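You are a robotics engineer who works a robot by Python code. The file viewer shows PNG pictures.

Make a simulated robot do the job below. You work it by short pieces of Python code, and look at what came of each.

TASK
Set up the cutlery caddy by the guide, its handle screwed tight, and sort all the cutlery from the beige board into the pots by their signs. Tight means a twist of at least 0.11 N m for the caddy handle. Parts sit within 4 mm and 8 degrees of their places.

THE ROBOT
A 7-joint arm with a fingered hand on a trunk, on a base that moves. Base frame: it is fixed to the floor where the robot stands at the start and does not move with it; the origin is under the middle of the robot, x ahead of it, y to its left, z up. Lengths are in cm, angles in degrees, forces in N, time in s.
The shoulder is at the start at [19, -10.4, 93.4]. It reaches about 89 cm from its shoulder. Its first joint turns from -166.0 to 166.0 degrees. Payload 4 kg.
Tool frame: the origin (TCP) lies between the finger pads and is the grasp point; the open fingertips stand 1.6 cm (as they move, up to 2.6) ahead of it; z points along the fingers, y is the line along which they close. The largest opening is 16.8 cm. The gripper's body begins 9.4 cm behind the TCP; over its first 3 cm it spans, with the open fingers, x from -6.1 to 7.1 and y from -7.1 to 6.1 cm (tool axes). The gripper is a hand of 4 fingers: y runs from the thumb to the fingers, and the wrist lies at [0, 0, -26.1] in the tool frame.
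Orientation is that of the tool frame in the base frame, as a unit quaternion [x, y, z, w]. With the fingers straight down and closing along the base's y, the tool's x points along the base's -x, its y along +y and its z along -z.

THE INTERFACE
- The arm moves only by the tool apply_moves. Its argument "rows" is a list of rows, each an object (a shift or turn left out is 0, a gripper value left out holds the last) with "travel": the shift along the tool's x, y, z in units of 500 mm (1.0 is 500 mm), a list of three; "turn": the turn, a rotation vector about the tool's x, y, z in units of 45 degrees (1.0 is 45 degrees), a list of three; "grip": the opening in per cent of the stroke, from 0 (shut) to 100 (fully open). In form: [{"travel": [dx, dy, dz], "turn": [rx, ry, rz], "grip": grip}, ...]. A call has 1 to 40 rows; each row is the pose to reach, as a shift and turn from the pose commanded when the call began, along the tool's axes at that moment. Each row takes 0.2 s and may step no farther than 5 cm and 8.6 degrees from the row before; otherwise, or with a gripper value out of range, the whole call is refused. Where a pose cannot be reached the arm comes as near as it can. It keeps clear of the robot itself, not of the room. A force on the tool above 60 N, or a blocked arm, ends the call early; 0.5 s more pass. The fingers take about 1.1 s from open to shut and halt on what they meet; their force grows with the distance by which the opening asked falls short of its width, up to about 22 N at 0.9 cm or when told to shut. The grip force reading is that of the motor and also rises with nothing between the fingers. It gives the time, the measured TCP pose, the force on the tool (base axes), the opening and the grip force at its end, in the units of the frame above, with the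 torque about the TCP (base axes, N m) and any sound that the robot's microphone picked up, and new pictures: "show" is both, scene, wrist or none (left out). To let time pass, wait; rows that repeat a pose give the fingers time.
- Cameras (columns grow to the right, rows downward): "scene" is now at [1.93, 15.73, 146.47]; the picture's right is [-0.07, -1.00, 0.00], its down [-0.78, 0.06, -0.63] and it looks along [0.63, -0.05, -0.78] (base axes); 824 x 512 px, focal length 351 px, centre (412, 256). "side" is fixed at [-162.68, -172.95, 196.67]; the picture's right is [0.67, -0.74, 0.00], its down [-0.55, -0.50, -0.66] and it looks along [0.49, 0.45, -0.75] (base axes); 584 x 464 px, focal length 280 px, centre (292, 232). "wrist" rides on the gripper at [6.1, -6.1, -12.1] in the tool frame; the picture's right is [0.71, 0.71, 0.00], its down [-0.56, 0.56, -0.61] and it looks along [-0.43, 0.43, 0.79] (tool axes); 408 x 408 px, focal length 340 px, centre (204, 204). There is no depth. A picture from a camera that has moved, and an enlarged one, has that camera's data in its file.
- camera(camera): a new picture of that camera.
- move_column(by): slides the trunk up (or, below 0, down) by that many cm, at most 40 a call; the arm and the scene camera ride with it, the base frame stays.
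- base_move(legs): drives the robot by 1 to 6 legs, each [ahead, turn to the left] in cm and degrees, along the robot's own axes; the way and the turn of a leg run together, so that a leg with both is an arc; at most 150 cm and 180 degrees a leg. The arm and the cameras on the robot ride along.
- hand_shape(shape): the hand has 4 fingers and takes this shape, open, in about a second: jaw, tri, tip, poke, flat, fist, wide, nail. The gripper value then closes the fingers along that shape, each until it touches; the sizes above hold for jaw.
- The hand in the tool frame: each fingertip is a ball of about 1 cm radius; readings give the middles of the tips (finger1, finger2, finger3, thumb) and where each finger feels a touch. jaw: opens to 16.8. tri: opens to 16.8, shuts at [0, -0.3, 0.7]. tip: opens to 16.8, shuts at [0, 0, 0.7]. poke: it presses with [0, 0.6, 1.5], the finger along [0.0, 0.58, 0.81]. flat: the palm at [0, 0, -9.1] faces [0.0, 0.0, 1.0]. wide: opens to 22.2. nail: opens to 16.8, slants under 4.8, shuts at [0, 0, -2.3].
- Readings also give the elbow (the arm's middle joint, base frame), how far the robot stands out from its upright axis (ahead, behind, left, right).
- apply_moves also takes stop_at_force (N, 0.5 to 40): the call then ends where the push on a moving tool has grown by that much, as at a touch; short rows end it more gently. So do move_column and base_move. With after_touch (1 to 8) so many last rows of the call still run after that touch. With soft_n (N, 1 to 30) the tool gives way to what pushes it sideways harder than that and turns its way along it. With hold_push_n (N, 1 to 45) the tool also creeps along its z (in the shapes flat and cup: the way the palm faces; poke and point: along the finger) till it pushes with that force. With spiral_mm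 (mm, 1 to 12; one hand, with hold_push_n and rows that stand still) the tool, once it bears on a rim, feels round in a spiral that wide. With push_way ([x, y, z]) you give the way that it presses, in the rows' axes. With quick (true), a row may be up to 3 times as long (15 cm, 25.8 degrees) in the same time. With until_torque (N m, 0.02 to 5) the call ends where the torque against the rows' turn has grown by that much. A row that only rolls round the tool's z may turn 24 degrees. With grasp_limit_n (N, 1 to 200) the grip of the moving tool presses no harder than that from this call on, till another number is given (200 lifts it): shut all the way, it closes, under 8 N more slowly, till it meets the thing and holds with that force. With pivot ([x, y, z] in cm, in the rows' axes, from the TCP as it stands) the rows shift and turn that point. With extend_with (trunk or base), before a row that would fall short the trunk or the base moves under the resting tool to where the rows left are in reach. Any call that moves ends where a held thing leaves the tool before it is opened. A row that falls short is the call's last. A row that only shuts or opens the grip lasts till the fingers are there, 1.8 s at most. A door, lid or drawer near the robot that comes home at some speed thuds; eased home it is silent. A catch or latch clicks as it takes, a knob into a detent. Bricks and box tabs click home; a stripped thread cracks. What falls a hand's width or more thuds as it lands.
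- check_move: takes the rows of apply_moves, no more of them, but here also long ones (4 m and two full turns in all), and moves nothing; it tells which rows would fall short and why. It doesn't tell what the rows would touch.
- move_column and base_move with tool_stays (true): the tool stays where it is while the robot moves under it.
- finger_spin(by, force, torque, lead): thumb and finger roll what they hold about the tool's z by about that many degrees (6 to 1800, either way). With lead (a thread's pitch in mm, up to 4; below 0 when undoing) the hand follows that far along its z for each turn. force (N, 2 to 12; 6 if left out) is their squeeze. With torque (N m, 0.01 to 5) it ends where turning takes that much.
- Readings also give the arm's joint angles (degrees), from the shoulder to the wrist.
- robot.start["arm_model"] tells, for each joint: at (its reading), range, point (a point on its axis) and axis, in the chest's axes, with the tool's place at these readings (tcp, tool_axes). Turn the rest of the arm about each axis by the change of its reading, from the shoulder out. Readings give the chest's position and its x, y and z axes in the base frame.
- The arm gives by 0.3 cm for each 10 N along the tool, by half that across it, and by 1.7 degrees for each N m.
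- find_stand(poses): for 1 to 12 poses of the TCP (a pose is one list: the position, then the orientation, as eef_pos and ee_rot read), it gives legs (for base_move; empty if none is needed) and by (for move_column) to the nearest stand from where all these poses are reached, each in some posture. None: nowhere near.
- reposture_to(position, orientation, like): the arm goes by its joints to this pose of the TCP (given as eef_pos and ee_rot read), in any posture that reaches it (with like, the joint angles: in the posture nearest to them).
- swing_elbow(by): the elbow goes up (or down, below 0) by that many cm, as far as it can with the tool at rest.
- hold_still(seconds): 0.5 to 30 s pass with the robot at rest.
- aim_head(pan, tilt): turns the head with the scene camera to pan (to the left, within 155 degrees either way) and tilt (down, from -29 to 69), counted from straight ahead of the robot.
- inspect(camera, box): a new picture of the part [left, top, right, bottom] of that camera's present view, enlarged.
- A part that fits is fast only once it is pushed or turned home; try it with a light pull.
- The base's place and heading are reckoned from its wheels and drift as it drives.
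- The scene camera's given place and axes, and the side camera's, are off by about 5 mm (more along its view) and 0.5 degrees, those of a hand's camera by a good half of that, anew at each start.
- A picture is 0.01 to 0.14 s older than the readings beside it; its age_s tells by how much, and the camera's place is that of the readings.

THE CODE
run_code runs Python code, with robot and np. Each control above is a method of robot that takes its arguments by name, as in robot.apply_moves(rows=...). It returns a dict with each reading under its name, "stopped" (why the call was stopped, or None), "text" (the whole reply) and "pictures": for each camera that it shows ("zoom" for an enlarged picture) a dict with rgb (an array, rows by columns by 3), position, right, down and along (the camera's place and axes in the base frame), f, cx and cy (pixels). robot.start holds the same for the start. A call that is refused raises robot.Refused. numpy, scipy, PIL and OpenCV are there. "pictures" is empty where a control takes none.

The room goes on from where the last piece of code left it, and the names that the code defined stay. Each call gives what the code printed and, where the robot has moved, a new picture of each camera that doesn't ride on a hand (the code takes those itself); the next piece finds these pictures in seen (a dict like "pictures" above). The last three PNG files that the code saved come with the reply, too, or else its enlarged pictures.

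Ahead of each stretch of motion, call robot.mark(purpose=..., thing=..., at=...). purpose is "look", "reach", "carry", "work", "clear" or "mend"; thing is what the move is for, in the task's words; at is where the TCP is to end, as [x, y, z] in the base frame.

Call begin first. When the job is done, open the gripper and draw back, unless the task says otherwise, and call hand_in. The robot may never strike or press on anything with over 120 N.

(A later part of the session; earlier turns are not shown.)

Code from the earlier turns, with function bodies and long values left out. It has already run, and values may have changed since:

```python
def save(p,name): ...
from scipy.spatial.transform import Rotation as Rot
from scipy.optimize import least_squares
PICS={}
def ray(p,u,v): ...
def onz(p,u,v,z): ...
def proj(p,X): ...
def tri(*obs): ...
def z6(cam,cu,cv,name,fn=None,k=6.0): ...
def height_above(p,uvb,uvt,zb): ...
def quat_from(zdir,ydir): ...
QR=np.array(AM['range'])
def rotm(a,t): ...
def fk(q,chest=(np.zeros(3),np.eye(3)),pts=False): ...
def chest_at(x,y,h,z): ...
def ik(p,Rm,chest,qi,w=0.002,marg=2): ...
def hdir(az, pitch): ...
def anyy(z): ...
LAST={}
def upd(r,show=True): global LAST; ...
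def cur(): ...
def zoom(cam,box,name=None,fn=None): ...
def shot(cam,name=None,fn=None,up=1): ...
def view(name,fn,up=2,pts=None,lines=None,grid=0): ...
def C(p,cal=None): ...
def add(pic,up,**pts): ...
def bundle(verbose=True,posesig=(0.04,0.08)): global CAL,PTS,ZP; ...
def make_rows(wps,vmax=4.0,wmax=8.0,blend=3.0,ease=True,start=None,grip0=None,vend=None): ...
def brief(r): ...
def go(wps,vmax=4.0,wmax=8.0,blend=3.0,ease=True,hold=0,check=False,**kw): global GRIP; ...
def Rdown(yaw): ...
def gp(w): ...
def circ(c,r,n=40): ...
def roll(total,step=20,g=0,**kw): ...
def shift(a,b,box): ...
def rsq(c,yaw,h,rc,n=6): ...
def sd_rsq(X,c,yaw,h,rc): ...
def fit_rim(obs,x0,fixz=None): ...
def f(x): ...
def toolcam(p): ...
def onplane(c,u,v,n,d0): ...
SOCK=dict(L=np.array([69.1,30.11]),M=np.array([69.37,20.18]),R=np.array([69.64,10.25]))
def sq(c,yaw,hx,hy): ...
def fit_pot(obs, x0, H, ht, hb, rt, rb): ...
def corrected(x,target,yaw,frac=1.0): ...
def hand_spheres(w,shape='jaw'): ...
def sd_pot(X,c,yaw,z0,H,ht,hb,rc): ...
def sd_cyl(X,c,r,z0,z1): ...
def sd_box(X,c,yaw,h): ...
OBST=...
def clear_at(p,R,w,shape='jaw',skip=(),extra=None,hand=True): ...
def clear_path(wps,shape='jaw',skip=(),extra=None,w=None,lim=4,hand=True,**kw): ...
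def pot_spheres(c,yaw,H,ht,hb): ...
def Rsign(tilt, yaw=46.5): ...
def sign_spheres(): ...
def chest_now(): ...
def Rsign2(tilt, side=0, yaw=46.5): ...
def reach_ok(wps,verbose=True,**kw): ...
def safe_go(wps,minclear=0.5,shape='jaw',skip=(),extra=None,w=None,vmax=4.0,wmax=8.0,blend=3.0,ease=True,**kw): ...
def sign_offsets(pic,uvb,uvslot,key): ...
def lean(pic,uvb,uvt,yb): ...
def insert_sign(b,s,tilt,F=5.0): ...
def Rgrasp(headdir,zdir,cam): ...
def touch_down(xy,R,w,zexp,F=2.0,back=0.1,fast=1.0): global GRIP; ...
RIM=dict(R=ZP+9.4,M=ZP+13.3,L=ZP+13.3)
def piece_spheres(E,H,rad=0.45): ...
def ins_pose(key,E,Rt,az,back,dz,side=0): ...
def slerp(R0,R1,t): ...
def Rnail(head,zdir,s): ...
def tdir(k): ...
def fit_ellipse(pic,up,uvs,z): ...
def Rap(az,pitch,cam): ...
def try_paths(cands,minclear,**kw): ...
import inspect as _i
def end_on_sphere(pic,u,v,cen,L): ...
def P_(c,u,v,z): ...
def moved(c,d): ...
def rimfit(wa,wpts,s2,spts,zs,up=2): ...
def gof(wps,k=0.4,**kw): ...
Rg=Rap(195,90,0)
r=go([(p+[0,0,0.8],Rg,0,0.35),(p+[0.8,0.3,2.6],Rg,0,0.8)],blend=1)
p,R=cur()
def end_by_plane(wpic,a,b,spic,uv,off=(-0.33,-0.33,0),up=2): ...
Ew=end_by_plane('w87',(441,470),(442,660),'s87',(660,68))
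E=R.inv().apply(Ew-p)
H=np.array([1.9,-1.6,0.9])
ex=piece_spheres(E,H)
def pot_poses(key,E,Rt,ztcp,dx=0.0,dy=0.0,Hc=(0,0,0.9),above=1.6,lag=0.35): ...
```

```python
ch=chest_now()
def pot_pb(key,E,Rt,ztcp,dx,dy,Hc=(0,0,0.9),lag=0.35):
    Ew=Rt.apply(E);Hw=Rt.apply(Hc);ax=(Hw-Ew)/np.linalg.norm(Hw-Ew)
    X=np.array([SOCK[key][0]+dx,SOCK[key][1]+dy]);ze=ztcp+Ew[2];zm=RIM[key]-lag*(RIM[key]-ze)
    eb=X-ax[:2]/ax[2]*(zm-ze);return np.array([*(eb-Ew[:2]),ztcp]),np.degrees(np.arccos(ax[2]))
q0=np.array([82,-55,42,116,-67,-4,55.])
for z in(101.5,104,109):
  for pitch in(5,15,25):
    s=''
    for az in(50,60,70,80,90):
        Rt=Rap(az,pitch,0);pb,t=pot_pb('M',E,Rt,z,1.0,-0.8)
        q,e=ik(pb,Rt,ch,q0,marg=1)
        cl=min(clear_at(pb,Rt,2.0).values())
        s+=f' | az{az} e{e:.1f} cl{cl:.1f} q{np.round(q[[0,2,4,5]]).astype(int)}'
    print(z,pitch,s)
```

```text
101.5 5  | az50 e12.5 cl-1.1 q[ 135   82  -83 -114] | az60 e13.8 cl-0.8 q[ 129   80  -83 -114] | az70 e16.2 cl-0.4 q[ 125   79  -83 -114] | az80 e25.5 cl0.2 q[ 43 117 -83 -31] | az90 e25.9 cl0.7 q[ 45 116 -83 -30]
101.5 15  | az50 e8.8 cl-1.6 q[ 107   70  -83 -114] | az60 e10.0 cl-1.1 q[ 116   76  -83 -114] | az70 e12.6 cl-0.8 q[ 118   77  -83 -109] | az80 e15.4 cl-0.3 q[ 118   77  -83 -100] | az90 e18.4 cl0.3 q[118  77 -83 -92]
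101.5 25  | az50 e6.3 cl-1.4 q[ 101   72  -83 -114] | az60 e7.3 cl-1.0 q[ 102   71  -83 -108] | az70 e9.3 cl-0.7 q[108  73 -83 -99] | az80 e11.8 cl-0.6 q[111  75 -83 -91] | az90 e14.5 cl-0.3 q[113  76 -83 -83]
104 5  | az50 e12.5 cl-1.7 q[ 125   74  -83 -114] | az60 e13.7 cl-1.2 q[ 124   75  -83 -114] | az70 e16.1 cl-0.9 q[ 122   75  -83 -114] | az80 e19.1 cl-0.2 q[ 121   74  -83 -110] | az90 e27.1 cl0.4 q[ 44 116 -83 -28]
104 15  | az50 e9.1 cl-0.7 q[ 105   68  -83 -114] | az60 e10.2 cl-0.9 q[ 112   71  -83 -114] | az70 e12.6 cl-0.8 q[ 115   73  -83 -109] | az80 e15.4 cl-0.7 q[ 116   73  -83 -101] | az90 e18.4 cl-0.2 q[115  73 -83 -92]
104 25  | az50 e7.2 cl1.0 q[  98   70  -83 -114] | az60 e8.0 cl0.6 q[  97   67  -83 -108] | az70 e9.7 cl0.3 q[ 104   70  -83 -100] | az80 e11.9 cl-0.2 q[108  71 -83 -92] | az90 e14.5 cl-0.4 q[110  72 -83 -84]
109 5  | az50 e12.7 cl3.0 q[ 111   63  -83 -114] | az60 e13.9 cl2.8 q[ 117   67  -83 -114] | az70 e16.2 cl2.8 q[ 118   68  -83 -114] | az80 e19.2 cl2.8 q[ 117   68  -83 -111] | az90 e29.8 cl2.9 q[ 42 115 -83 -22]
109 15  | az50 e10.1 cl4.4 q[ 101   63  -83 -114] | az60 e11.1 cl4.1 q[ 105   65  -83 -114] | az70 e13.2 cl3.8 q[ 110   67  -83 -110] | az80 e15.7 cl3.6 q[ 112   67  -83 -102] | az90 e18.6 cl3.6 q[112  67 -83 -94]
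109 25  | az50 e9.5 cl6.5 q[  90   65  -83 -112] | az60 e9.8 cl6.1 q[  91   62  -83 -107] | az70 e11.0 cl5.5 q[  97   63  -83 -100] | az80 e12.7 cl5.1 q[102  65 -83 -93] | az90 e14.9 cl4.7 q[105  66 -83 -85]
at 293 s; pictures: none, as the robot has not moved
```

```python
print(fk(np.array(LAST['joint angles']),ch),cur()[0])
print(fk(np.array([83.2,-55.6,42.1,115.4,-67.8,-4.1,-109.6]),ch))
print(ik(np.array([70.15,10.58,96.46]),Rap(52,19,2),ch,np.array([82,-55,42,116,-67,-4,-110.])))
print(ik(np.array([70.15,10.58,96.46]),Rap(52,19,0),ch,np.array([82,-55,42,116,-67,-4,70.])))
print(ik(np.array([70.15,21.58,101.46]),Rap(52,19,0),ch,np.array([82,-55,42,116,-67,-4,70.])))
```

```text
(array([ 31.23,  11.5 , 117.8 ]), array([[-0.23, -0.85, -0.47],
       [-0.97,  0.15,  0.2 ],
       [-0.1 ,  0.5 , -0.86]])) [ 48.18 -13.86  86.17]
(array([ 51.57,  22.7 , 112.65]), array([[ 0.98, -0.22,  0.01],
       [-0.22, -0.98,  0.01],
       [ 0.01, -0.01, -1.  ]]))
(array([ 149.94,  -79.97,   89.49,  119.66,  -82.  , -104.41,    2.49]), np.float64(8.966676142815913))
(array([ 133.19,  -63.16,   82.1 ,  136.52,  -82.  , -111.87,  170.  ]), np.float64(10.143003892873041))
(array([ 113.71,  -52.64,   71.22,  145.  ,  -82.  , -113.  ,  170.  ]), np.float64(8.58846296376061))
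at 293 s; pictures: none, as the robot has not moved
```

```python
am=robot.start['arm_model'];print(type(am),list(am.keys()) if isinstance(am,dict) else am[0])
J=am['joints'] if isinstance(am,dict) and 'joints' in am else None
q0=np.array([j['at'] for j in J]) if J else np.array(am['at'])
print(q0,fk(np.array(LAST['joint angles']),ch)[0],cur()[0])
qs=np.array([82,-55,42,116,-67,-4,55.])
for zz in(101.5,104,109):
  for pitch in(5,15,25):
    s=''
    for az in(50,60,70,80,90):
        Rt=Rap(az,pitch,0);pb,t=pot_pb('M',E,Rt,zz,1.0,-0.8)
        q,e=ik(pb,Rt,ch,qs,marg=1)
        cl=min(clear_at(pb,Rt,2.0).values())
        s+=f' | az{az} e{e:.1f} cl{cl:.1f} q{np.round(q[[0,2,4,5]]).astype(int)}'
    print(zz,pitch,s)
```

```text
<class 'dict'> ['at', 'range', 'point', 'axis', 'slides', 'tcp', 'tool_axes']
[ 38.71 -72.94 -13.72 103.72 -23.86  90.   -31.91] [ 48.23 -13.84  86.03] [ 48.18 -13.86  86.17]
101.5 5  | az50 e0.0 cl-1.1 q[ 75  43 -78 -27] | az60 e0.0 cl-0.8 q[ 74  47 -80 -13] | az70 e0.0 cl-0.4 q[ 79  54 -83  -2] | az80 e2.7 cl0.2 q[ 90  61 -83   4] | az90 e6.2 cl0.7 q[ 74  53 -83  11]
101.5 15  | az50 e0.0 cl-1.6 q[ 70  30 -61 -23] | az60 e0.0 cl-1.1 q[ 70  35 -68  -9] | az70 e0.0 cl-0.8 q[ 68  41 -74   2] | az80 e0.0 cl-0.3 q[ 64  47 -81  13] | az90 e2.5 cl0.3 q[ 61  48 -83  19]
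101.5 25  | az50 e0.0 cl-1.4 q[ 66  20 -46 -13] | az60 e0.0 cl-1.0 q[ 67  26 -56  -2] | az70 e0.0 cl-0.7 q[ 65  32 -64   8] | az80 e0.0 cl-0.6 q[ 62  38 -72  17] | az90 e0.0 cl-0.3 q[ 57  44 -81  26]
104 5  | az50 e0.0 cl-1.7 q[ 74  37 -75 -27] | az60 e0.0 cl-1.2 q[ 73  41 -79 -13] | az70 e0.0 cl-0.9 q[ 75  48 -83  -2] | az80 e2.5 cl-0.2 q[ 91  59 -83   4] | az90 e6.2 cl0.4 q[ 78  52 -83  10]
104 15  | az50 e0.0 cl-0.7 q[ 68  24 -58 -21] | az60 e0.0 cl-0.9 q[ 69  31 -66  -9] | az70 e0.0 cl-0.8 q[ 68  37 -73   3] | az80 e0.0 cl-0.7 q[ 63  43 -81  13] | az90 e2.6 cl-0.2 q[ 65  46 -83  18]
104 25  | az50 e0.0 cl1.0 q[ 65  17 -44 -10] | az60 e0.0 cl0.6 q[ 66  23 -54  -1] | az70 e0.0 cl0.3 q[ 64  29 -63   9] | az80 e0.0 cl-0.2 q[ 61  34 -72  18] | az90 e0.0 cl-0.4 q[ 56  41 -82  26]
109 5  | az50 e0.0 cl3.0 q[ 71  25 -69 -25] | az60 e0.0 cl2.8 q[ 72  32 -76 -13] | az70 e0.0 cl2.8 q[ 69  38 -83  -2] | az80 e2.3 cl2.8 q[ 92  54 -83   4] | az90 e6.2 cl2.9 q[ 83  48 -83   8]
109 15  | az50 e0.0 cl4.4 q[ 67  16 -52 -16] | az60 e0.0 cl4.1 q[ 68  23 -63  -6] | az70 e0.0 cl3.8 q[ 66  29 -72   3] | az80 e0.0 cl3.6 q[ 62  36 -81  12] | az90 e2.8 cl3.6 q[ 70  42 -83  16]
109 25  | az50 e0.0 cl6.5 q[ 63  12 -40  -3] | az60 e0.0 cl6.1 q[ 63  17 -52   4] | az70 e0.0 cl5.5 q[ 61  23 -62  11] | az80 e0.0 cl5.1 q[ 58  29 -72  18] | az90 e0.0 cl4.7 q[ 55  35 -83  25]
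at 293 s; pictures: none, as the robot has not moved
```

```python
def Rfull(az,pitch,roll,cam): return Rap(az,pitch,cam)*Rot.from_euler('z',roll,degrees=True)
def search_release(key,E,cam,Hc=(0,0,0.9),azs=range(50,91,10),pitches=(0,5,10,15,20,25),rolls=(-20,-10,0,10,20),zs=(101,102,103,104),bx=(-2.3,2.3),by=(-1.3,1.3),w=2.6,mincl=0.7,qs=None,top=12,endlim=2.3):
    out=[];ch=chest_now();Hc=np.array(Hc,float)
    for az in azs:
      for pitch in pitches:
        for roll in rolls:
            Rt=Rfull(az,pitch,roll,cam);Hw=Rt.apply(Hc);Ew=Rt.apply(E);best=None
            for zz in zs:
                for dx in np.linspace(*bx,5):
                    for dy in np.linspace(*by,3):
                        p=np.array([SOCK[key][0]+dx-Hw[0],SOCK[key][1]+dy-Hw[1],zz]);e=p+Ew
                        if np.abs(e[:2]-SOCK[key]).max()>endlim: continue
                        cl=min(clear_at(p,Rt,w).values())
                        if cl>=mincl and (best is None or cl>best[0]): best=(cl,p,e,dx,dy)
                if best: break
            if best:
                q,er=ik(best[1],Rt,ch,np.array(qs if qs is not None else [70,-55,40,116,-70,0,55-90*cam],float),marg=2)
                if er<0.1: out.append((best[2][2],az,pitch,roll,best,q))
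    out.sort(key=lambda o:o[0]-o[4][0]*0.5)
    for o in out[:top]: print('az',o[1],'pitch',o[2],'roll',o[3],'cl',round(o[4][0],1),'tcp',o[4][1].round(1),'end',(o[4][2]-[*SOCK[key],0]).round(1),'bowl',round(o[4][3],1),round(o[4][4],1),'q',o[5].round().astype(int))
    return out
import time;t0=time.time()
res=search_release('M',E,0);print(time.time()-t0)
```

```text
0.6589744091033936
at 293 s; pictures: none, as the robot has not moved
```

```python
t0=time.time()
res=search_release('M',E,0,azs=range(10,91,10),pitches=(-10,-5,0,5,10,15,20),rolls=(-30,-20,-10,0,10,20,30),zs=(101,102,103,104,105,106),mincl=0.5,by=(-1.5,1.5),bx=(-2.5,2.5),endlim=2.5,top=20);print(time.time()-t0)
```

```text
az 10 pitch -10 roll 0 cl 0.6 tcp [ 67.2  20.  101. ] end [-1.9 -1.  88.5] bowl -1.2 0.0 q [  98 -118   54  122  -62 -104   72]
az 10 pitch -5 roll 0 cl 0.6 tcp [ 68.5  20.  101. ] end [-1.7 -1.2 88.6] bowl 0.0 0.0 q [  87 -107   51  129  -71 -104   64]
az 20 pitch -5 roll -10 cl 0.9 tcp [ 67.3  21.4 101. ] end [-2.  -2.  88.9] bowl -1.2 1.5 q [ 107 -117   53  120  -72  -82   54]
az 10 pitch -10 roll -10 cl 0.7 tcp [ 67.2  21.5 101. ] end [-1.6 -1.6 88.9] bowl -1.2 1.5 q [  91 -115   54  124  -63 -108   60]
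az 20 pitch -10 roll -10 cl 0.7 tcp [ 67.3  21.4 101. ] end [-1.  -1.6 88.9] bowl -1.2 1.5 q [  90 -112   47  130  -28  -98   96]
az 30 pitch -10 roll -10 cl 0.6 tcp [ 67.4  21.2 101. ] end [-0.5 -1.6 88.9] bowl -1.2 1.5 q [ 128 -124   64   99  -82  -59   50]
az 10 pitch 0 roll -10 cl 0.6 tcp [ 68.5  21.5 101. ] end [-2.4 -2.  89.1] bowl 0.0 1.5 q [  70  -95   46  140  -75 -109   51]
az 20 pitch 0 roll -10 cl 0.6 tcp [ 68.5  21.4 101. ] end [-1.8 -2.4 89.1] bowl 0.0 1.5 q [ 85 -99  45 134 -70 -86  55]
az 60 pitch 0 roll 20 cl 0.6 tcp [ 71.4  17.9 101. ] end [-1.9 -2.4 89.2] bowl 2.5 -1.5 q [ 98 -80  62  86 -82 -12  98]
az 20 pitch -10 roll 0 cl 0.8 tcp [ 67.3  21.4 102. ] end [-1.7  0.4 89.5] bowl -1.2 1.5 q [  91 -112   45  131  -30  -96  104]
az 10 pitch -10 roll 10 cl 0.8 tcp [ 67.2  20.  102. ] end [-2.3  1.1 89.6] bowl -1.2 0.0 q [ 100 -119   53  122  -65 -102   78]
az 20 pitch -5 roll 0 cl 0.8 tcp [ 68.5  21.4 102. ] end [-1.5 -0.  89.6] bowl 0.0 1.5 q [  99 -110   51  122  -75  -83   61]
az 10 pitch -5 roll 10 cl 0.6 tcp [ 68.5  20.  102. ] end [-2.1  0.9 89.6] bowl 0.0 0.0 q [  87 -107   50  129  -74 -103   70]
az 10 pitch -5 roll -10 cl 1.1 tcp [ 68.5  21.5 102. ] end [-1.4 -1.8 89.9] bowl 0.0 1.5 q [  78 -103   48  133  -71 -108   53]
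az 10 pitch 0 roll 0 cl 0.6 tcp [ 69.7  21.5 102. ] end [-1.5  0.1 89.7] bowl 1.2 1.5 q [  67  -91   44  140  -78 -107   58]
az 10 pitch 0 roll 10 cl 0.6 tcp [ 69.7  20.  102. ] end [-1.9  0.7 89.8] bowl 1.2 0.0 q [  73  -93   45  138  -79 -103   66]
az 20 pitch -5 roll 10 cl 0.8 tcp [ 68.5  21.4 103. ] end [-2.2  2.  90.6] bowl 0.0 1.5 q [  97 -108   50  124  -79  -83   66]
az 60 pitch -10 roll 10 cl 0.6 tcp [ 71.4  17.9 103. ] end [ 1.  -1.6 90.6] bowl 2.5 -1.5 q [ 125 -107   88   31  -82  -16  116]
az 20 pitch -10 roll 10 cl 0.6 tcp [ 68.5  21.4 103. ] end [-1.2  2.4 90.6] bowl 0.0 1.5 q [  96 -114   44  126  -34  -90  111]
az 20 pitch 0 roll 10 cl 0.9 tcp [ 69.8  21.4 103. ] end [-2.   1.6 90.8] bowl 1.2 1.5 q [ 79 -91  43 137 -79 -85  66]
10.230589866638184
at 293 s; pictures: none, as the robot has not moved
```

```python
from scipy.optimize import minimize
def opt_release(key,E,cam,x0,zz,Hc=(0,0,0.9),w=(1.4,3.0),qs=None,bl=(2.4,1.5),el=2.2):
    ch=chest_now();Hc=np.array(Hc,float);st={'q':np.array(qs,float)}
    def pose(x):
        Rt=Rfull(x[0],x[1],x[2],cam);Hw=Rt.apply(Hc);return np.array([SOCK[key][0]+x[3]-Hw[0],SOCK[key][1]+x[4]-Hw[1],zz]),Rt
    def cost(x,v=False):
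        p,Rt=pose(x);e=p+Rt.apply(E);d=hdir(x[0],0)[:2];b=np.array(x[3:5]);along=b@d;lat=b@[-d[1],d[0]]
        cl=min(min(clear_at(p,Rt,ww).values()) for ww in w)
        q,er=ik(p,Rt,ch,st['q'],marg=3)
        ee=e[:2]-SOCK[key];pen=max(0,(np.abs(ee)**4).sum()**.25-el)+max(0,abs(along)-bl[1])+max(0,abs(lat)-bl[0])
        if v: print(np.round(x,1),'cl',round(cl,2),'er',round(er,2),'tcp',p.round(1),'end',ee.round(1),round(e[2],1),'q',q.round().astype(int))
        return -cl+2*pen+er
    x0=np.array(x0,float);sim=np.vstack([x0]+[x0+np.eye(5)[i]*s for i,s in enumerate([6,4,6,.6,.6])])
    r_=minimize(cost,x0,method='Nelder-Mead',options=dict(initial_simplex=sim,maxfev=250,xatol=0.1,fatol=0.01));cost(r_.x,True);return pose(r_.x),r_.x
cand=[]
for zz in(101.5,102.5):
    cand.append(opt_release('M',E,0,[12,-3,0,0,0.8],zz,qs=[85,-105,50,130,-72,-100,62]))
    cand.append(opt_release('M',E,0,[62,0,12,2,-1],zz,qs=[98,-80,62,86,-82,-12,98]))
for (pb,Rt),x in cand:
    p,R=cur();rv=(R.inv()*Rt).as_rotvec()
    print(np.round(x,1),robot.check_move(rows=[dict(travel=(R.inv().apply(pb-p)/50).tolist(),turn=(np.degrees(rv)/45).tolist())])['text'].split('\n')[0][:400])
```

```text
[18.  -5.2 -9.  -0.6  1.9] cl 1.12 er 0.0 tcp [ 67.9  21.8 101.5] end [-1.5 -1.4] 89.4 q [  94 -110   48  127  -63  -91   63]
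[65.2 -3.3  6.6  2.5 -0.3] cl 0.7 er 0.01 tcp [ 71.5  19.1 101.5] end [ 1.1 -2.2] 89.1 q [ 120 -103   96    9  -81   -6  127]
[12.8 -4.9  3.   0.1  1. ] cl 1.01 er 0.0 tcp [ 68.6  20.9 102.5] end [-1.7  0.3] 90.1 q [  86 -106   48  130  -73  -99   64]
[65.3 -2.7 10.3  2.4 -0.6] cl 0.54 er 0.02 tcp [ 71.4  18.8 102.5] end [ 0.2 -2.2] 90.2 q [ 120 -103   96    5  -81   -5  134]
[18.  -5.2 -9.  -0.6  1.9] every row is in reach
[65.2 -3.3  6.6  2.5 -0.3] would fall short: row 1 (row 1: joint 5 at its end (1 is at the shoulder); short by 23.9 cm and 83.0 degrees; another posture of the arm reaches the last pose; with extend_with the robot looks for a place from which the rows are in reach)
[12.8 -4.9  3.   0.1  1. ] would fall short: row 1 (row 1: joint 2, 7 at its end (1 is at the shoulder); short by 10.9 cm and 45.0 degrees; another posture of the arm reaches the last pose; with extend_with the robot looks for a place from which the rows are in reach)
[65.3 -2.7 10.3  2.4 -0.6] would fall short: row 1 (row 1: joint 5 at its end (1 is at the shoulder); short by 24.7 cm and 87.0 degrees; another posture of the arm reaches the last pose; with extend_with the robot looks for a place from which the rows are in reach)
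at 293 s; pictures: scene, side
```

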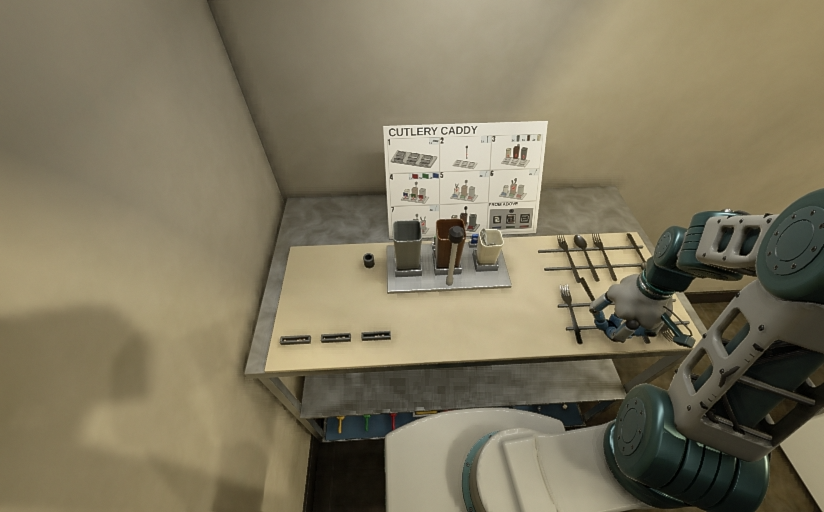

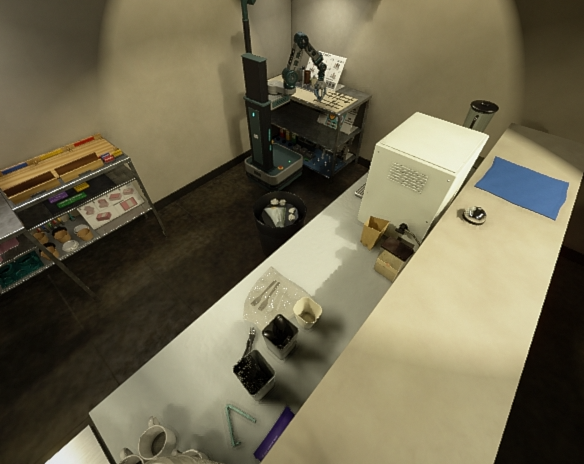

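```python
def pa_of(key,E,Rt,pb,above=1.6,pull=0.5):
    Ew=Rt.apply(E);eb=(pb+Ew)[:2];X=np.array(SOCK[key])*pull+eb*(1-pull)
    return np.array([*(X-Ew[:2]),RIM[key]+above-Ew[2]])
(pb,Rt),x=cand[0];pa=pa_of('M',E,Rt,pb);print(pa,pb)
paths=[]
for mid in([([52,-12,91],Rap(175,88,0),0,2.5),([61,-3,99],Rap(110,62,0),0),([68,11,109],Rap(52,20,0),0)],
           [([52,-12,91],Rap(175,88,0),0,2.5),([61,-3,98],Rap(95,70,0),0),([69,11,109],Rap(40,25,0),0)],
           [([52,-12,91],Rap(175,88,0),0,2.5),([62,-3,101],Rap(105,50,0),0),([69,12,110],Rap(50,8,0),0)]):
    c=mid+[(pa+[0,-1.5,0.7],Rfull(x[0]+4,x[1]+2,x[2],0),0),(pa,Rt,0,1.5)]
    print(reach_ok(c,wmax=8,blend=5),clear_path(c,extra=ex,w=1.4,wmax=8,blend=5),reach_ok(c+[(pb,Rt,0,2)],wmax=8,blend=3));paths.append(c)
clear_path([(pb,Rt,0,1.5)],start=(pa,Rt),w=1.4)
```

```text
[ 68.7   22.5  109.51] [ 67.93  21.81 101.5 ]
CHECK: would fall short: row 14, 15, 16, 25, 27 (row 14: joint 5 at its end (1 is at the shoulder); short by 2.0 cm and 7.0 degrees; another posture of the arm reaches the last pose; with extend_with the robot looks for a place from which the rows are in reach)
27 rows; clearances: {'table': (3.5, 0), 'knob': (2.6, 26), 'brown': (1.6, 26)}
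CHECK: would fall short: row 14, 15, 16, 25, 27, 28, 29, 30, 31 (row 14: joint 5 at its end (1 is at the shoulder); short by 2.0 cm and 7.0 degrees; another posture of the arm reaches the last pose; with extend_with the robot looks for a place from which the rows are in reach)
False 1.6 False
CHECK: would fall short: row 28 (row 28: joint 2, 7 at its end (1 is at the shoulder); short by 0.5 cm and 1.0 degrees; another posture of the arm reaches the last pose; with extend_with the robot looks for a place from which the rows are in reach)
28 rows; clearances: {'table': (3.5, 0), 'knob': (2.6, 27), 'brown': (1.6, 27)}
CHECK: would fall short: row 28, 29, 30, 31, 32 (row 28: joint 2, 7 at its end (1 is at the shoulder); short by 0.9 cm and 1.0 degrees; another posture of the arm reaches the last pose; with extend_with the robot looks for a place from which the rows are in reach)
False 1.6 False
CHECK: would fall short: row 11, 12, 13, 14, 15, 16, 17, 18, 19, 20, 21, 22, 23, 24, 25, 27 (row 11: joint 5 at its end (1 is at the shoulder); short by 1.5 cm and 7.0 degrees; another posture of the arm reaches the last pose; with extend_with the robot looks for a place from which the rows are in reach)
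27 rows; clearances: {'table': (3.5, 0), 'knob': (2.6, 26), 'brown': (1.6, 26)}
CHECK: would fall short: row 11, 12, 13, 14, 15, 16, 17, 18, 19, 20, 21, 22, 23, 24, 25, 27, 28, 29, 30, 31 (row 11: joint 5 at its end (1 is at the shoulder); short by 1.6 cm and 7.0 degrees; another posture of the arm reaches the last pose; with extend_with the robot looks for a place from which the rows are in reach)
False 1.6 False
7 rows; clearances: {'rod': (1.7, 6), 'knob': (0.8, 5), 'brown': (1.2, 6), 'grey': (3.1, 6)}
at 293 s; pictures: scene, side
```

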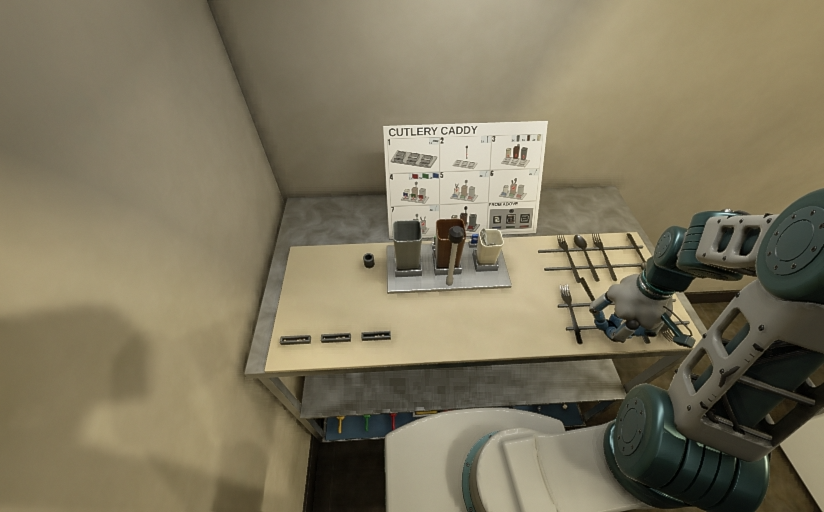

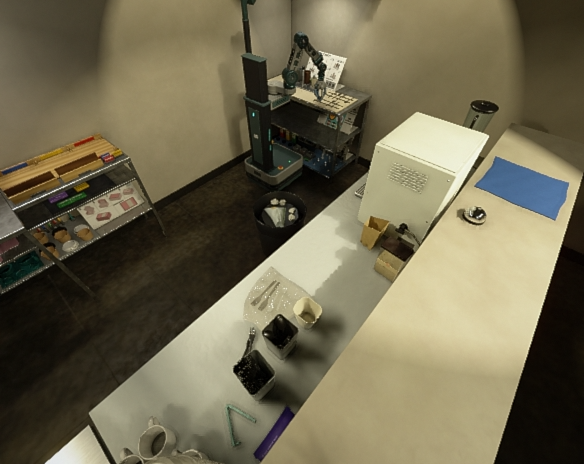

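```python
def ikm(p,Rm,chest,qi):
    Rm=Rm.as_matrix();lo,hi=QR[:,0]+1,QR[:,1]-1;mid=(lo+hi)/2;hw=(hi-lo)/2
    def f(q):
        pp,RR=fk(q,chest);return np.r_[(pp-p)*2,Rot.from_matrix(RR@Rm.T).as_rotvec()*60,0.6*((q-mid)/hw)**3,(q-qi)*0.002]
    s=least_squares(f,np.clip(qi,lo+.01,hi-.01),bounds=(lo,hi),max_nfev=60)
    return s.x,np.linalg.norm(s.fun[:6])/2,np.minimum(s.x-QR[:,0],QR[:,1]-s.x)[:6].min()
poses={'Mb':(pb,Rt,[70,-80,30,120,-40,-60,60]),'Ma':(pa,Rt,[70,-80,30,120,-40,-60,60]),
 'M10':(np.array([69.5,20.5,102.5]),Rap(5,5,0),[60,-80,30,120,-40,-60,60]),
 'Lb':(np.array([69.5,30,101]),Rap(-5,10,0),[50,-90,30,120,0,-60,60]),'La':(np.array([69.5,30,110]),Rap(-5,10,0),[50,-90,30,120,0,-60,60]),
 'E':(np.array([76,-16.8,83.3]),Rap(0,90,1),[70,-50,30,80,0,60,0]),'F':(np.array([76.5,-22,83.3]),Rap(0,90,1),[70,-50,30,80,0,60,0]),'G':(np.array([66,-31.3,83.3]),Rap(0,90,2),[70,-50,30,80,0,60,-70]),'D':(np.array([48.5,-28,83.3]),Rap(0,90,2),[80,-50,20,110,0,50,-70])}
print('shoulder',fk(np.array(LAST['joint angles']),ch,True)[2].round(1))
for back in(0,8,12,16):
  for dz in(0,-6):
    c2=(ch[0]+[-back*0.999,-back*0.044,dz],ch[1]);s=''
    for k,(p_,R_,qi) in poses.items():
        q,er,mg=ikm(p_,R_,c2,np.array(qi,float));s+=f' {k}:{mg:.0f}'+(f'(e{er:.1f})' if er>0.15 else '')+(f'[J6 {q[5]:.0f}]' if k in('Mb','Lb') else '')+(f'[J4 {q[3]:.0f}]' if k=='F' else '')
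    print(back,dz,s)
```

```text
shoulder [[ 19.6  15.2  92.6]
 [ 21.7  -1.3 100.6]
 [ 21.7  -1.3 108.6]
 [ 30.4  -5.4 133.2]
 [ 44.2 -11.9 118.2]
 [ 48.2 -13.8 112.1]
 [ 48.2 -13.8 105.1]]
0 0  Mb:17[J6 -93] Ma:1 M10:1(e0.9) Lb:1(e8.3)[J6 -114] La:1(e10.9) E:57 F:51[J4 56] G:55 D:39
0 -6  Mb:5[J6 -92] Ma:1(e2.7) M10:1(e4.0) Lb:1(e9.9)[J6 -114] La:1(e13.1) E:49 F:43[J4 54] G:48 D:40
8 0  Mb:19[J6 -89] Ma:1 M10:1(e0.5) Lb:1(e2.6)[J6 -114] La:1(e7.3) E:24 F:13(e2.0)[J4 15] G:30 D:50
8 -6  Mb:6[J6 -85] Ma:1(e2.4) M10:1(e3.7) Lb:1(e5.7)[J6 -114] La:23 E:16(e0.2) F:13(e2.3)[J4 15] G:24 D:52
12 0  Mb:21[J6 -86] Ma:4 M10:1(e0.2) Lb:1(e2.3)[J6 -96] La:1(e6.6) E:13(e2.5) F:13(e4.6)[J4 15] G:13(e1.8) D:58
12 -6  Mb:8[J6 -80] Ma:31 M10:1(e3.4) Lb:1(e5.1)[J6 -92] La:27 E:13(e2.8) F:13(e4.9)[J4 15] G:13(e2.1) D:58
16 0  Mb:24[J6 -81] Ma:10 M10:3 Lb:1(e4.2)[J6 -95] La:31 E:13(e5.2) F:13(e7.2)[J4 15] G:13(e4.1) D:62
16 -6  Mb:13[J6 -75] Ma:32 M10:23 Lb:1(e6.5)[J6 -93] La:31 E:13(e5.5) F:13(e7.5)[J4 15] G:13(e4.4) D:54
at 293 s; pictures: none, as the robot has not moved
```

```python
rng=np.random.default_rng(0)
def multi(p_,R_,c2,n=10):
    sols=[]
    for i in range(n):
        qi=np.array([rng.uniform(0,110),rng.uniform(-125,-30),rng.uniform(-20,90),rng.uniform(70,135),rng.uniform(-70,70),rng.uniform(-80,40),rng.uniform(-100,100)])
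        q,er,mg=ikm(p_,R_,c2,qi)
        if er<0.15 and all(np.abs(q-s[0]).max()>12 for s in sols): sols.append((q,mg))
    return sorted(sols,key=lambda s:-s[1])
t0=time.time()
for dz in(0,-10,-20):
    c2=(ch[0]+[0,0,dz],ch[1]);print('trunk',dz)
    for k in('Mb','Ma','M10','Lb','La','F'):
        s=multi(poses[k][0],poses[k][1],c2,8)
        print('  ',k,[(list(map(int,q.round())),int(m)) for q,m in s[:3]])
print(time.time()-t0)
```

```text
trunk 0
   Mb [([91, -108, 47, 129, -58, -92, 67], 17)]
   Ma [([86, -134, 34, 132, 78, -57, -162], 1), ([68, -86, 29, 146, -77, -93, 49], 1)]
   M10 [([76, -134, 39, 133, 78, -34, -148], 1)]
   Lb [([33, -115, 38, 132, 80, 1, -145], 3)]
   La [([-102, 99, 8, 132, 13, -39, 145], 15), ([33, -115, 19, 131, 81, 4, -165], 3)]
   F [([44, -11, 59, 57, 0, 64, 15], 51), ([54, -24, 62, 52, 0, 66, 18], 48)]
trunk -10
   Mb [([86, -134, 27, 136, 72, -56, -168], 1)]
   Ma [([94, -132, 8, 127, 33, -46, 149], 3)]
   M10 [([66, -127, 11, 139, 69, -24, -171], 7)]
   Lb [([33, -115, 18, 130, 81, 5, -167], 2)]
   La [([55, -130, 17, 103, 79, 5, 164], 4)]
   F [([44, -11, 52, 50, 0, 78, 15], 37)]
trunk -20
   Mb [([96, -132, 4, 127, 29, -42, 144], 2)]
   Ma [([73, -119, -14, 128, 34, -25, 139], 16)]
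   M10 [([73, -130, -3, 125, 56, -13, 161], 5)]
   Lb [([-90, 88, -13, 129, 9, -16, 139], 17), ([53, -129, 16, 102, 79, 6, 163], 4)]
   La [([51, -127, 12, 84, 83, 9, 141], 1)]
   F [([36, 0, 57, 20, 0, 102, 12], 12)]
12.369420528411865
at 293 s; pictures: none, as the robot has not moved
```

```python
def chest_at(x,y,hd,dz=0):
    M=Rot.from_euler('z',hd,degrees=True).as_matrix();return (np.array([x,y,ch[0][2]+dz])+M@[0.35,-0.25,0],M)
poses.update({'Ms':(np.array([70.8,21,101]),Rap(90,8,0),[70,-55,40,100,-70,10,55]),'Msa':(np.array([70.3,22,109.5]),Rap(90,8,0),[70,-55,40,100,-70,10,55]),
 'Lb':(np.array([69.8,30.3,101]),Rap(12,10,0),[50,-90,30,110,40,-20,120]),'La':(np.array([70.5,30.5,110]),Rap(12,10,0),[50,-90,30,110,40,-20,120]),
 'A':(np.array([59,-8,83.3]),Rap(0,90,1),[70,-50,30,80,0,60,0]),'H':(np.array([76,-12,83.3]),Rap(0,90,1),[70,-50,30,80,0,60,0])})
def best_ik(p_,R_,c2,seeds):
    b=None
    for qi in seeds:
        q,er,mg=ikm(p_,R_,c2,np.array(qi,float));sc_=mg-30*er
        if b is None or sc_>b[0]: b=(sc_,q,er,mg)
    return b[1:]
for (x_,y_) in[(13,-2),(13,-8),(13,-14),(9,-8),(9,-14)]:
    c2=chest_at(x_,y_,0);print((x_,y_))
    for k in('Mb','Ma','Ms','Msa','Lb','La','H','F','D'):
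        p_,R_,qi=poses[k];q,er,mg=best_ik(p_,R_,c2,[qi,[60,-90,20,110,40,-30,130],[80,-90,40,110,0,-50,90]] if k[0] in'ML' else [qi])
        print('   ',k,int(mg),round(er,1),q.round().astype(int))
zoom('side',[220,60,400,240],'d88','a.png')
```

```text
(13, -2)
    Mb 1 2.6 [  47  -93   55  122  -83 -114   41]
    Ma 1 1.6 [  17  -61   31  146  -83 -114   41]
    Ms 3 0.0 [ 61 -67  64  67 -80   2  94]
    Msa 4 0.0 [ 60 -67  52  69 -80   3 104]
    Lb 1 1.1 [  58 -134   58   74   64   -8  171]
    La 11 0.0 [  43 -123   39   89   66   -5  170]
    H 59 0.0 [ 43 -45  43  88   0  49  47]
    F 62 0.0 [ 47 -38  47  81   0  53  36]
    D 25 0.0 [ 98 -82  24 122   0  34 -61]
(13, -8)
    Mb 1 3.4 [  -7  -35   43  146  -62 -114   65]
    Ma 1 1.1 [  58 -134   48   91   71  -26  171]
    Ms 9 0.0 [ 57 -70  64  65 -75  -2  96]
    Msa 10 0.0 [ 55 -69  52  70 -74   0 105]
    Lb 6 0.0 [  47 -128   65   61   67   -3  168]
    La 15 0.0 [  37 -120   49   70   68   -1  162]
    H 57 0.0 [ 38 -47  42  89   0  49  54]
    F 62 0.0 [ 45 -42  44  85   0  51  42]
    D 22 0.0 [ 98 -92  22 125   0  33 -51]
(13, -14)
    Mb 1 0.4 [ -46    9   44  146  -52 -114   75]
    Ma 1 0.0 [  54 -134   57   73   71  -22  164]
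    Ms 14 0.0 [ 50 -70  64  64 -69  -6  99]
    Msa 16 0.0 [ 47 -68  51  69 -68  -3 107]
    Lb 13 0.0 [  34 -119   76   38   70    2  157]
    La 13 0.0 [  30 -115   62   44   71    5  150]
    H 58 0.0 [ 33 -48  42  89   0  49  60]
    F 59 0.0 [ 41 -45  43  87   0  50  49]
    D 19 0.0 [  95 -101   21  127    0   32  -40]
(9, -8)
    Mb 1 0.2 [ -18  -19   44  146  -53 -114   74]
    Ma 2 0.0 [  63 -132   52   84   65  -30  166]
    Ms 7 0.0 [ 49 -60  69  55 -77   1 101]
    Msa 8 0.0 [ 48 -60  57  58 -76   2 110]
    Lb 38 0.0 [-104   72   39  108   28  -43  158]
    La 20 0.0 [  38 -115   51   65   63   -2  159]
    H 61 0.0 [ 33 -40  48  78   0  54  52]
    F 59 0.0 [ 38 -34  50  74   0  56  41]
    D 25 0.0 [ 90 -85  24 121   0  34 -50]
(9, -14)
    Mb 21 0.0 [-89  76  44 125 -41 -83  86]
    Ma 7 0.0 [  53 -128   58   70   66  -24  160]
    Ms 12 0.0 [ 43 -60  69  54 -71  -2 103]
    Msa 13 0.0 [ 41 -59  57  58 -70   0 111]
    Lb 49 0.0 [-107   66   45   96   34  -34  162]
    La 17 0.0 [  28 -108   63   42   66    4  149]
    H 61 0.0 [ 28 -41  48  78   0  54  57]
    F 60 0.0 [ 35 -37  49  76   0  55  47]
    D 23 0.0 [ 87 -92  23 123   0  34 -40]
at 293 s; pictures: a.png
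```

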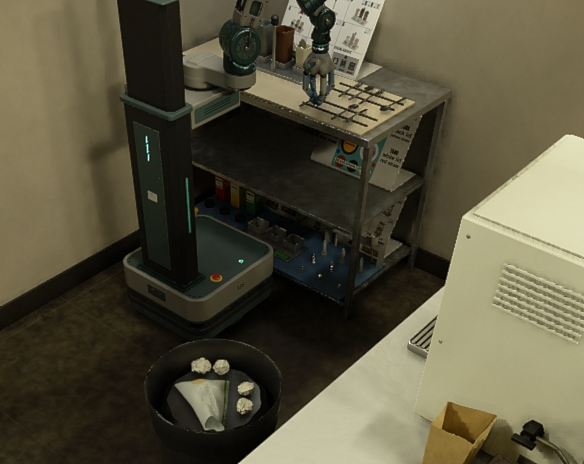

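```python
cs=C(PICS['d88'])
for z_ in(30,45,60): print('bin at rim height',z_,onz(cs,213,378,z_).round(0),'radius',round(np.linalg.norm(onz(cs,146,385,z_)-onz(cs,281,385,z_))/2))
print('counter edge',[onz(cs,u,v,90).round(0) for u,v in[(240,463),(440,288)]])
print('table leg',onz(cs,347,318,0).round(0),'base corners',[onz(cs,u,v,25).round(0) for u,v in[(272,255),(190,312),(124,268)]])
shot('scene','s88','a.png',2)
for (x_,y_) in[(12.5,-13),(12.5,-17),(10,-15)]:
    c2=chest_at(x_,y_,0);s=''
    for k,(p_,R_,qi) in {'Ms':poses['Ms'],'Msa':poses['Msa'],'Ms95':(np.array([70.8,21,101]),Rap(97,6,0),poses['Ms'][2]),
        'Lb':(np.array([69.8,30.3,101]),Rap(15,8,1),[34,-119,76,38,70,2,60]),'La':(np.array([70.5,30.5,110]),Rap(15,8,1),[30,-115,62,44,71,5,60]),'Lb5':(np.array([69.8,30.3,101]),Rap(5,8,1),[34,-119,76,38,70,2,60]),'D':poses['D']}.items():
        q,er,mg=ikm(p_,R_,c2,np.array(qi,float));s+=f' {k}:{mg:.0f}/{er:.1f}'
    print((x_,y_),s)
```

```text
bin at rim height 30 [-39. -45.  30.] radius 22
bin at rim height 45 [-50. -57.  45.] radius 20
bin at rim height 60 [-61. -68.  60.] radius 18
counter edge [array([ -97., -112.,   90.]), array([ -23., -110.,   90.])]
table leg [ 49. -39.   0.] base corners [array([34., -8., 25.]), array([-15.,  -9.,  25.]), array([-13.,  31.,  25.])]
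(12.5, -13)  Ms:13/0.0 Msa:15/0.0 Ms95:5/0.0 Lb:12/0.0 La:14/0.0 Lb5:5/0.0 D:21/0.0
(12.5, -17)  Ms:16/0.0 Msa:18/0.0 Ms95:8/0.0 Lb:13/0.0 La:14/0.0 Lb5:8/0.0 D:19/0.0
(10, -15)  Ms:14/0.0 Msa:15/0.0 Ms95:4/0.0 Lb:15/0.0 La:17/0.0 Lb5:7/0.0 D:22/0.0
at 293 s; pictures: a.png
```

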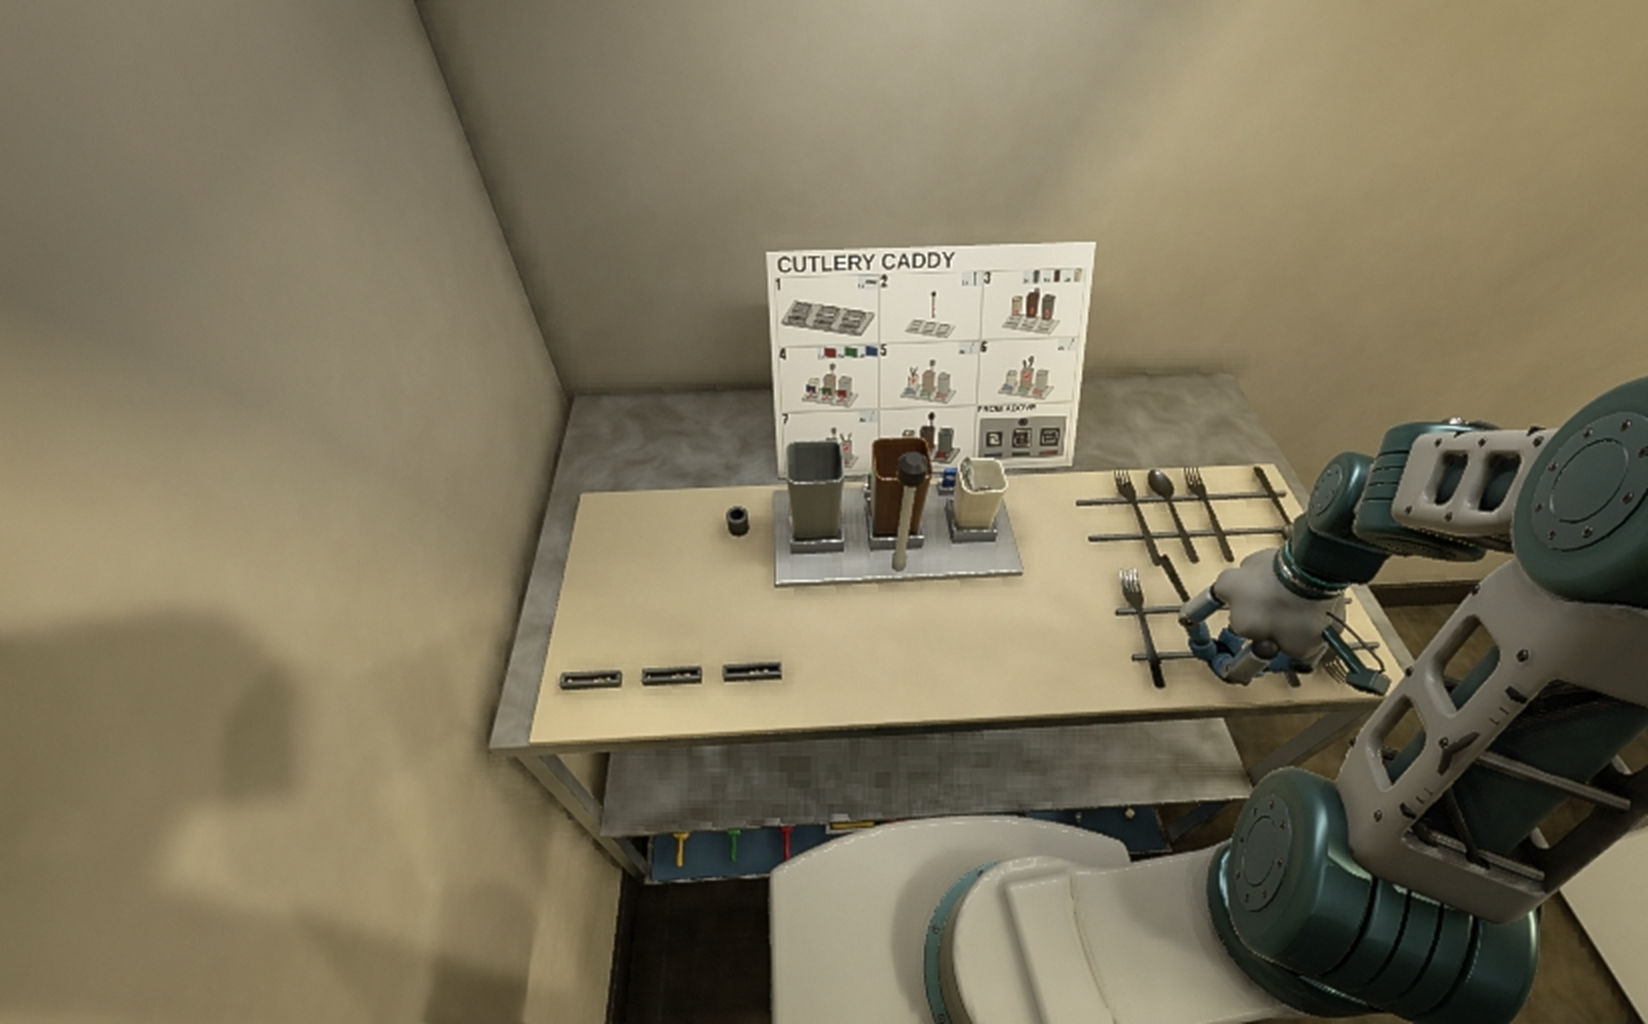

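```python
zoom('side',[230,170,340,270],'d89');view('d89','a.png',2)
print(PICS['d89']['rgb'].shape)
```

```text
(464, 584, 3)
at 293 s; pictures: a.png
```

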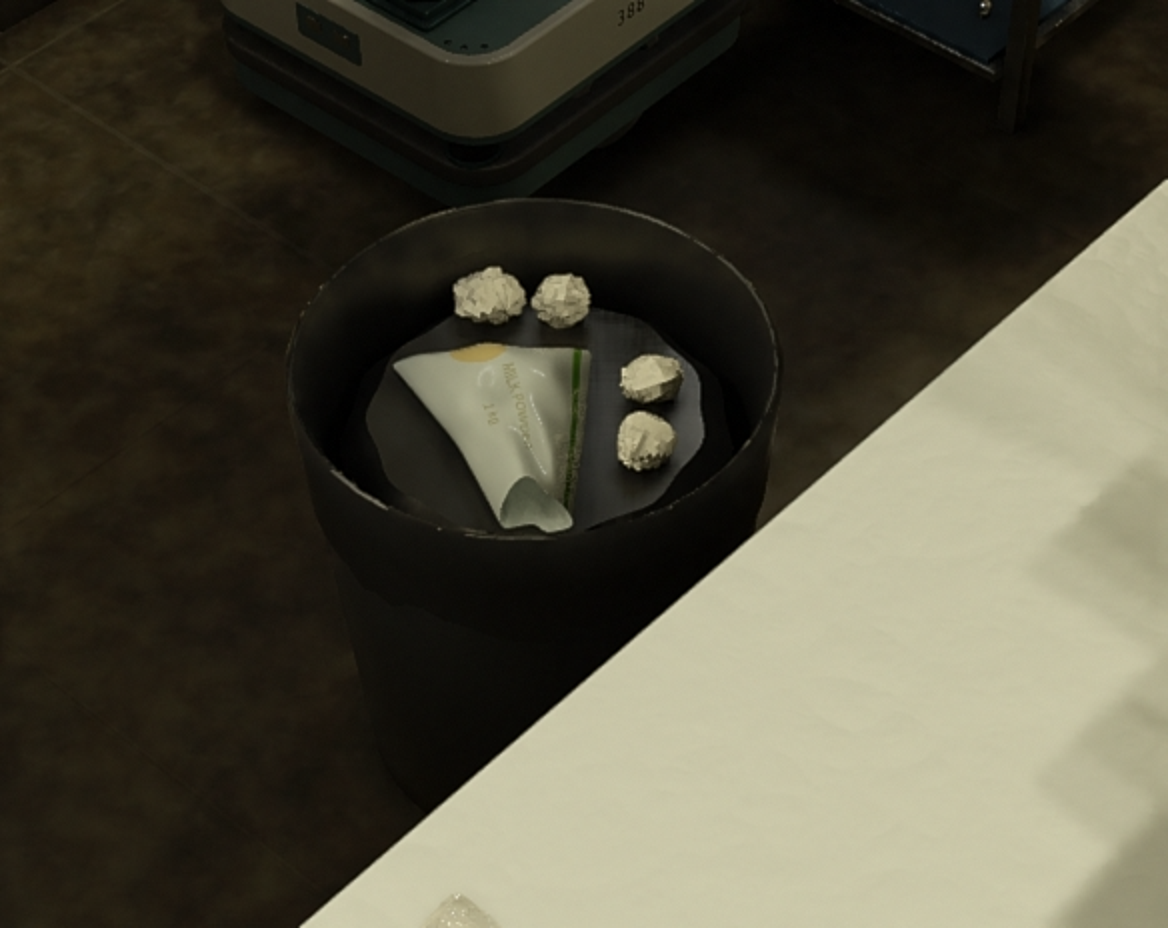

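```python
cs=C(PICS['d89']);print(onz(cs,382/2,740/2,0).round(0),onz(cs,420/2,805/2,0).round(0),onz(cs,555/2,730/2,0).round(0))
print([onz(cs,535/2,365/2,z_).round(0) for z_ in(55,62,70)])
z6('scene',450,255,'s89c');view('s89c','a.png',2)
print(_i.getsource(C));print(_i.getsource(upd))
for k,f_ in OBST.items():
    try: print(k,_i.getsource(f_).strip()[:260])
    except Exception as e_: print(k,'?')
```

```text
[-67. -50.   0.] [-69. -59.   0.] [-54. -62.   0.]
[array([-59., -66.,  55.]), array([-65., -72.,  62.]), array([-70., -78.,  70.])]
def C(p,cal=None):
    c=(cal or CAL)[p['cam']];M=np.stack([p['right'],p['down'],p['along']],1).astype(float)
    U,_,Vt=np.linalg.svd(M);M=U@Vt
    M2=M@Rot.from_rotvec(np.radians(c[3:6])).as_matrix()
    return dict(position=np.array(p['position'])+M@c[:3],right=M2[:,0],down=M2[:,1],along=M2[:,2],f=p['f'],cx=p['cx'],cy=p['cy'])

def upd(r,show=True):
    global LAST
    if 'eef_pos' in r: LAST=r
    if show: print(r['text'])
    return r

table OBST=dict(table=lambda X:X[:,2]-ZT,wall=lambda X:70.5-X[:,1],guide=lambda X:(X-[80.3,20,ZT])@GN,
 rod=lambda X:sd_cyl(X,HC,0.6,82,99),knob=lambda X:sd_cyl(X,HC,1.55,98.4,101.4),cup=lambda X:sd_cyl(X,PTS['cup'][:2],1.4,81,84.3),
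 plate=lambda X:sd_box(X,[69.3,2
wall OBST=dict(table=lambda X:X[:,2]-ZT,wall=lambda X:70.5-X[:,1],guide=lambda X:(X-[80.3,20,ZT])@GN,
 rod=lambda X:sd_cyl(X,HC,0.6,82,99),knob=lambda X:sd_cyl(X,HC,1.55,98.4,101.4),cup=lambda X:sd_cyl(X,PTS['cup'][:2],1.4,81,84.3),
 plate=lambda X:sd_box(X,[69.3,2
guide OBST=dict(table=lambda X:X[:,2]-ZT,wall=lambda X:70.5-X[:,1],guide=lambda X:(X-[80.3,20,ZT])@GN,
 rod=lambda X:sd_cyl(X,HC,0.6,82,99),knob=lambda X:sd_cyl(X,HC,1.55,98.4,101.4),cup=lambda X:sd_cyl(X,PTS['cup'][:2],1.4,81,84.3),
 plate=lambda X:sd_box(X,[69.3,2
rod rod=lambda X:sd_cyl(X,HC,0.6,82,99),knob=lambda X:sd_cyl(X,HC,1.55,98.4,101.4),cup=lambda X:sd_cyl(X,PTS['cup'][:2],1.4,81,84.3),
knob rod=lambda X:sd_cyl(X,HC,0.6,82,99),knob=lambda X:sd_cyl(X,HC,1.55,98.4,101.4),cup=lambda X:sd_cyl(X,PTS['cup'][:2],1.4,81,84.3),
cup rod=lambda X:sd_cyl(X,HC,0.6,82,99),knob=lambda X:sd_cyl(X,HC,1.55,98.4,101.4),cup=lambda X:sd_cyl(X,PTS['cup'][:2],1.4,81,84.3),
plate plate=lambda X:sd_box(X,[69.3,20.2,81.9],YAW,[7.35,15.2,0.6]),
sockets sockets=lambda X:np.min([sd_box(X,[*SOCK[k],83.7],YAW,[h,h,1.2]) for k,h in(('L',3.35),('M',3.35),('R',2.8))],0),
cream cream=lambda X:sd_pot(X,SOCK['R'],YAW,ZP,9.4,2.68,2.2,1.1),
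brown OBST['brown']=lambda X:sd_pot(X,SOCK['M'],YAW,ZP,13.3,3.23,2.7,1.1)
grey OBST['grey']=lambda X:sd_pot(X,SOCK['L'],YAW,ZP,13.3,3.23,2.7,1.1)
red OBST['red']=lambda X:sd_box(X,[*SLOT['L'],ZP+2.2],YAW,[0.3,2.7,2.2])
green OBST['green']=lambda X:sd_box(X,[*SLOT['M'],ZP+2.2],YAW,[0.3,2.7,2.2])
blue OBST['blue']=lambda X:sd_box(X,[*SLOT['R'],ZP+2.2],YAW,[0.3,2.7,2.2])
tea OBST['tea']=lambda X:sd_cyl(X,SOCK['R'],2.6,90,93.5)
at 293 s; pictures: a.png
```

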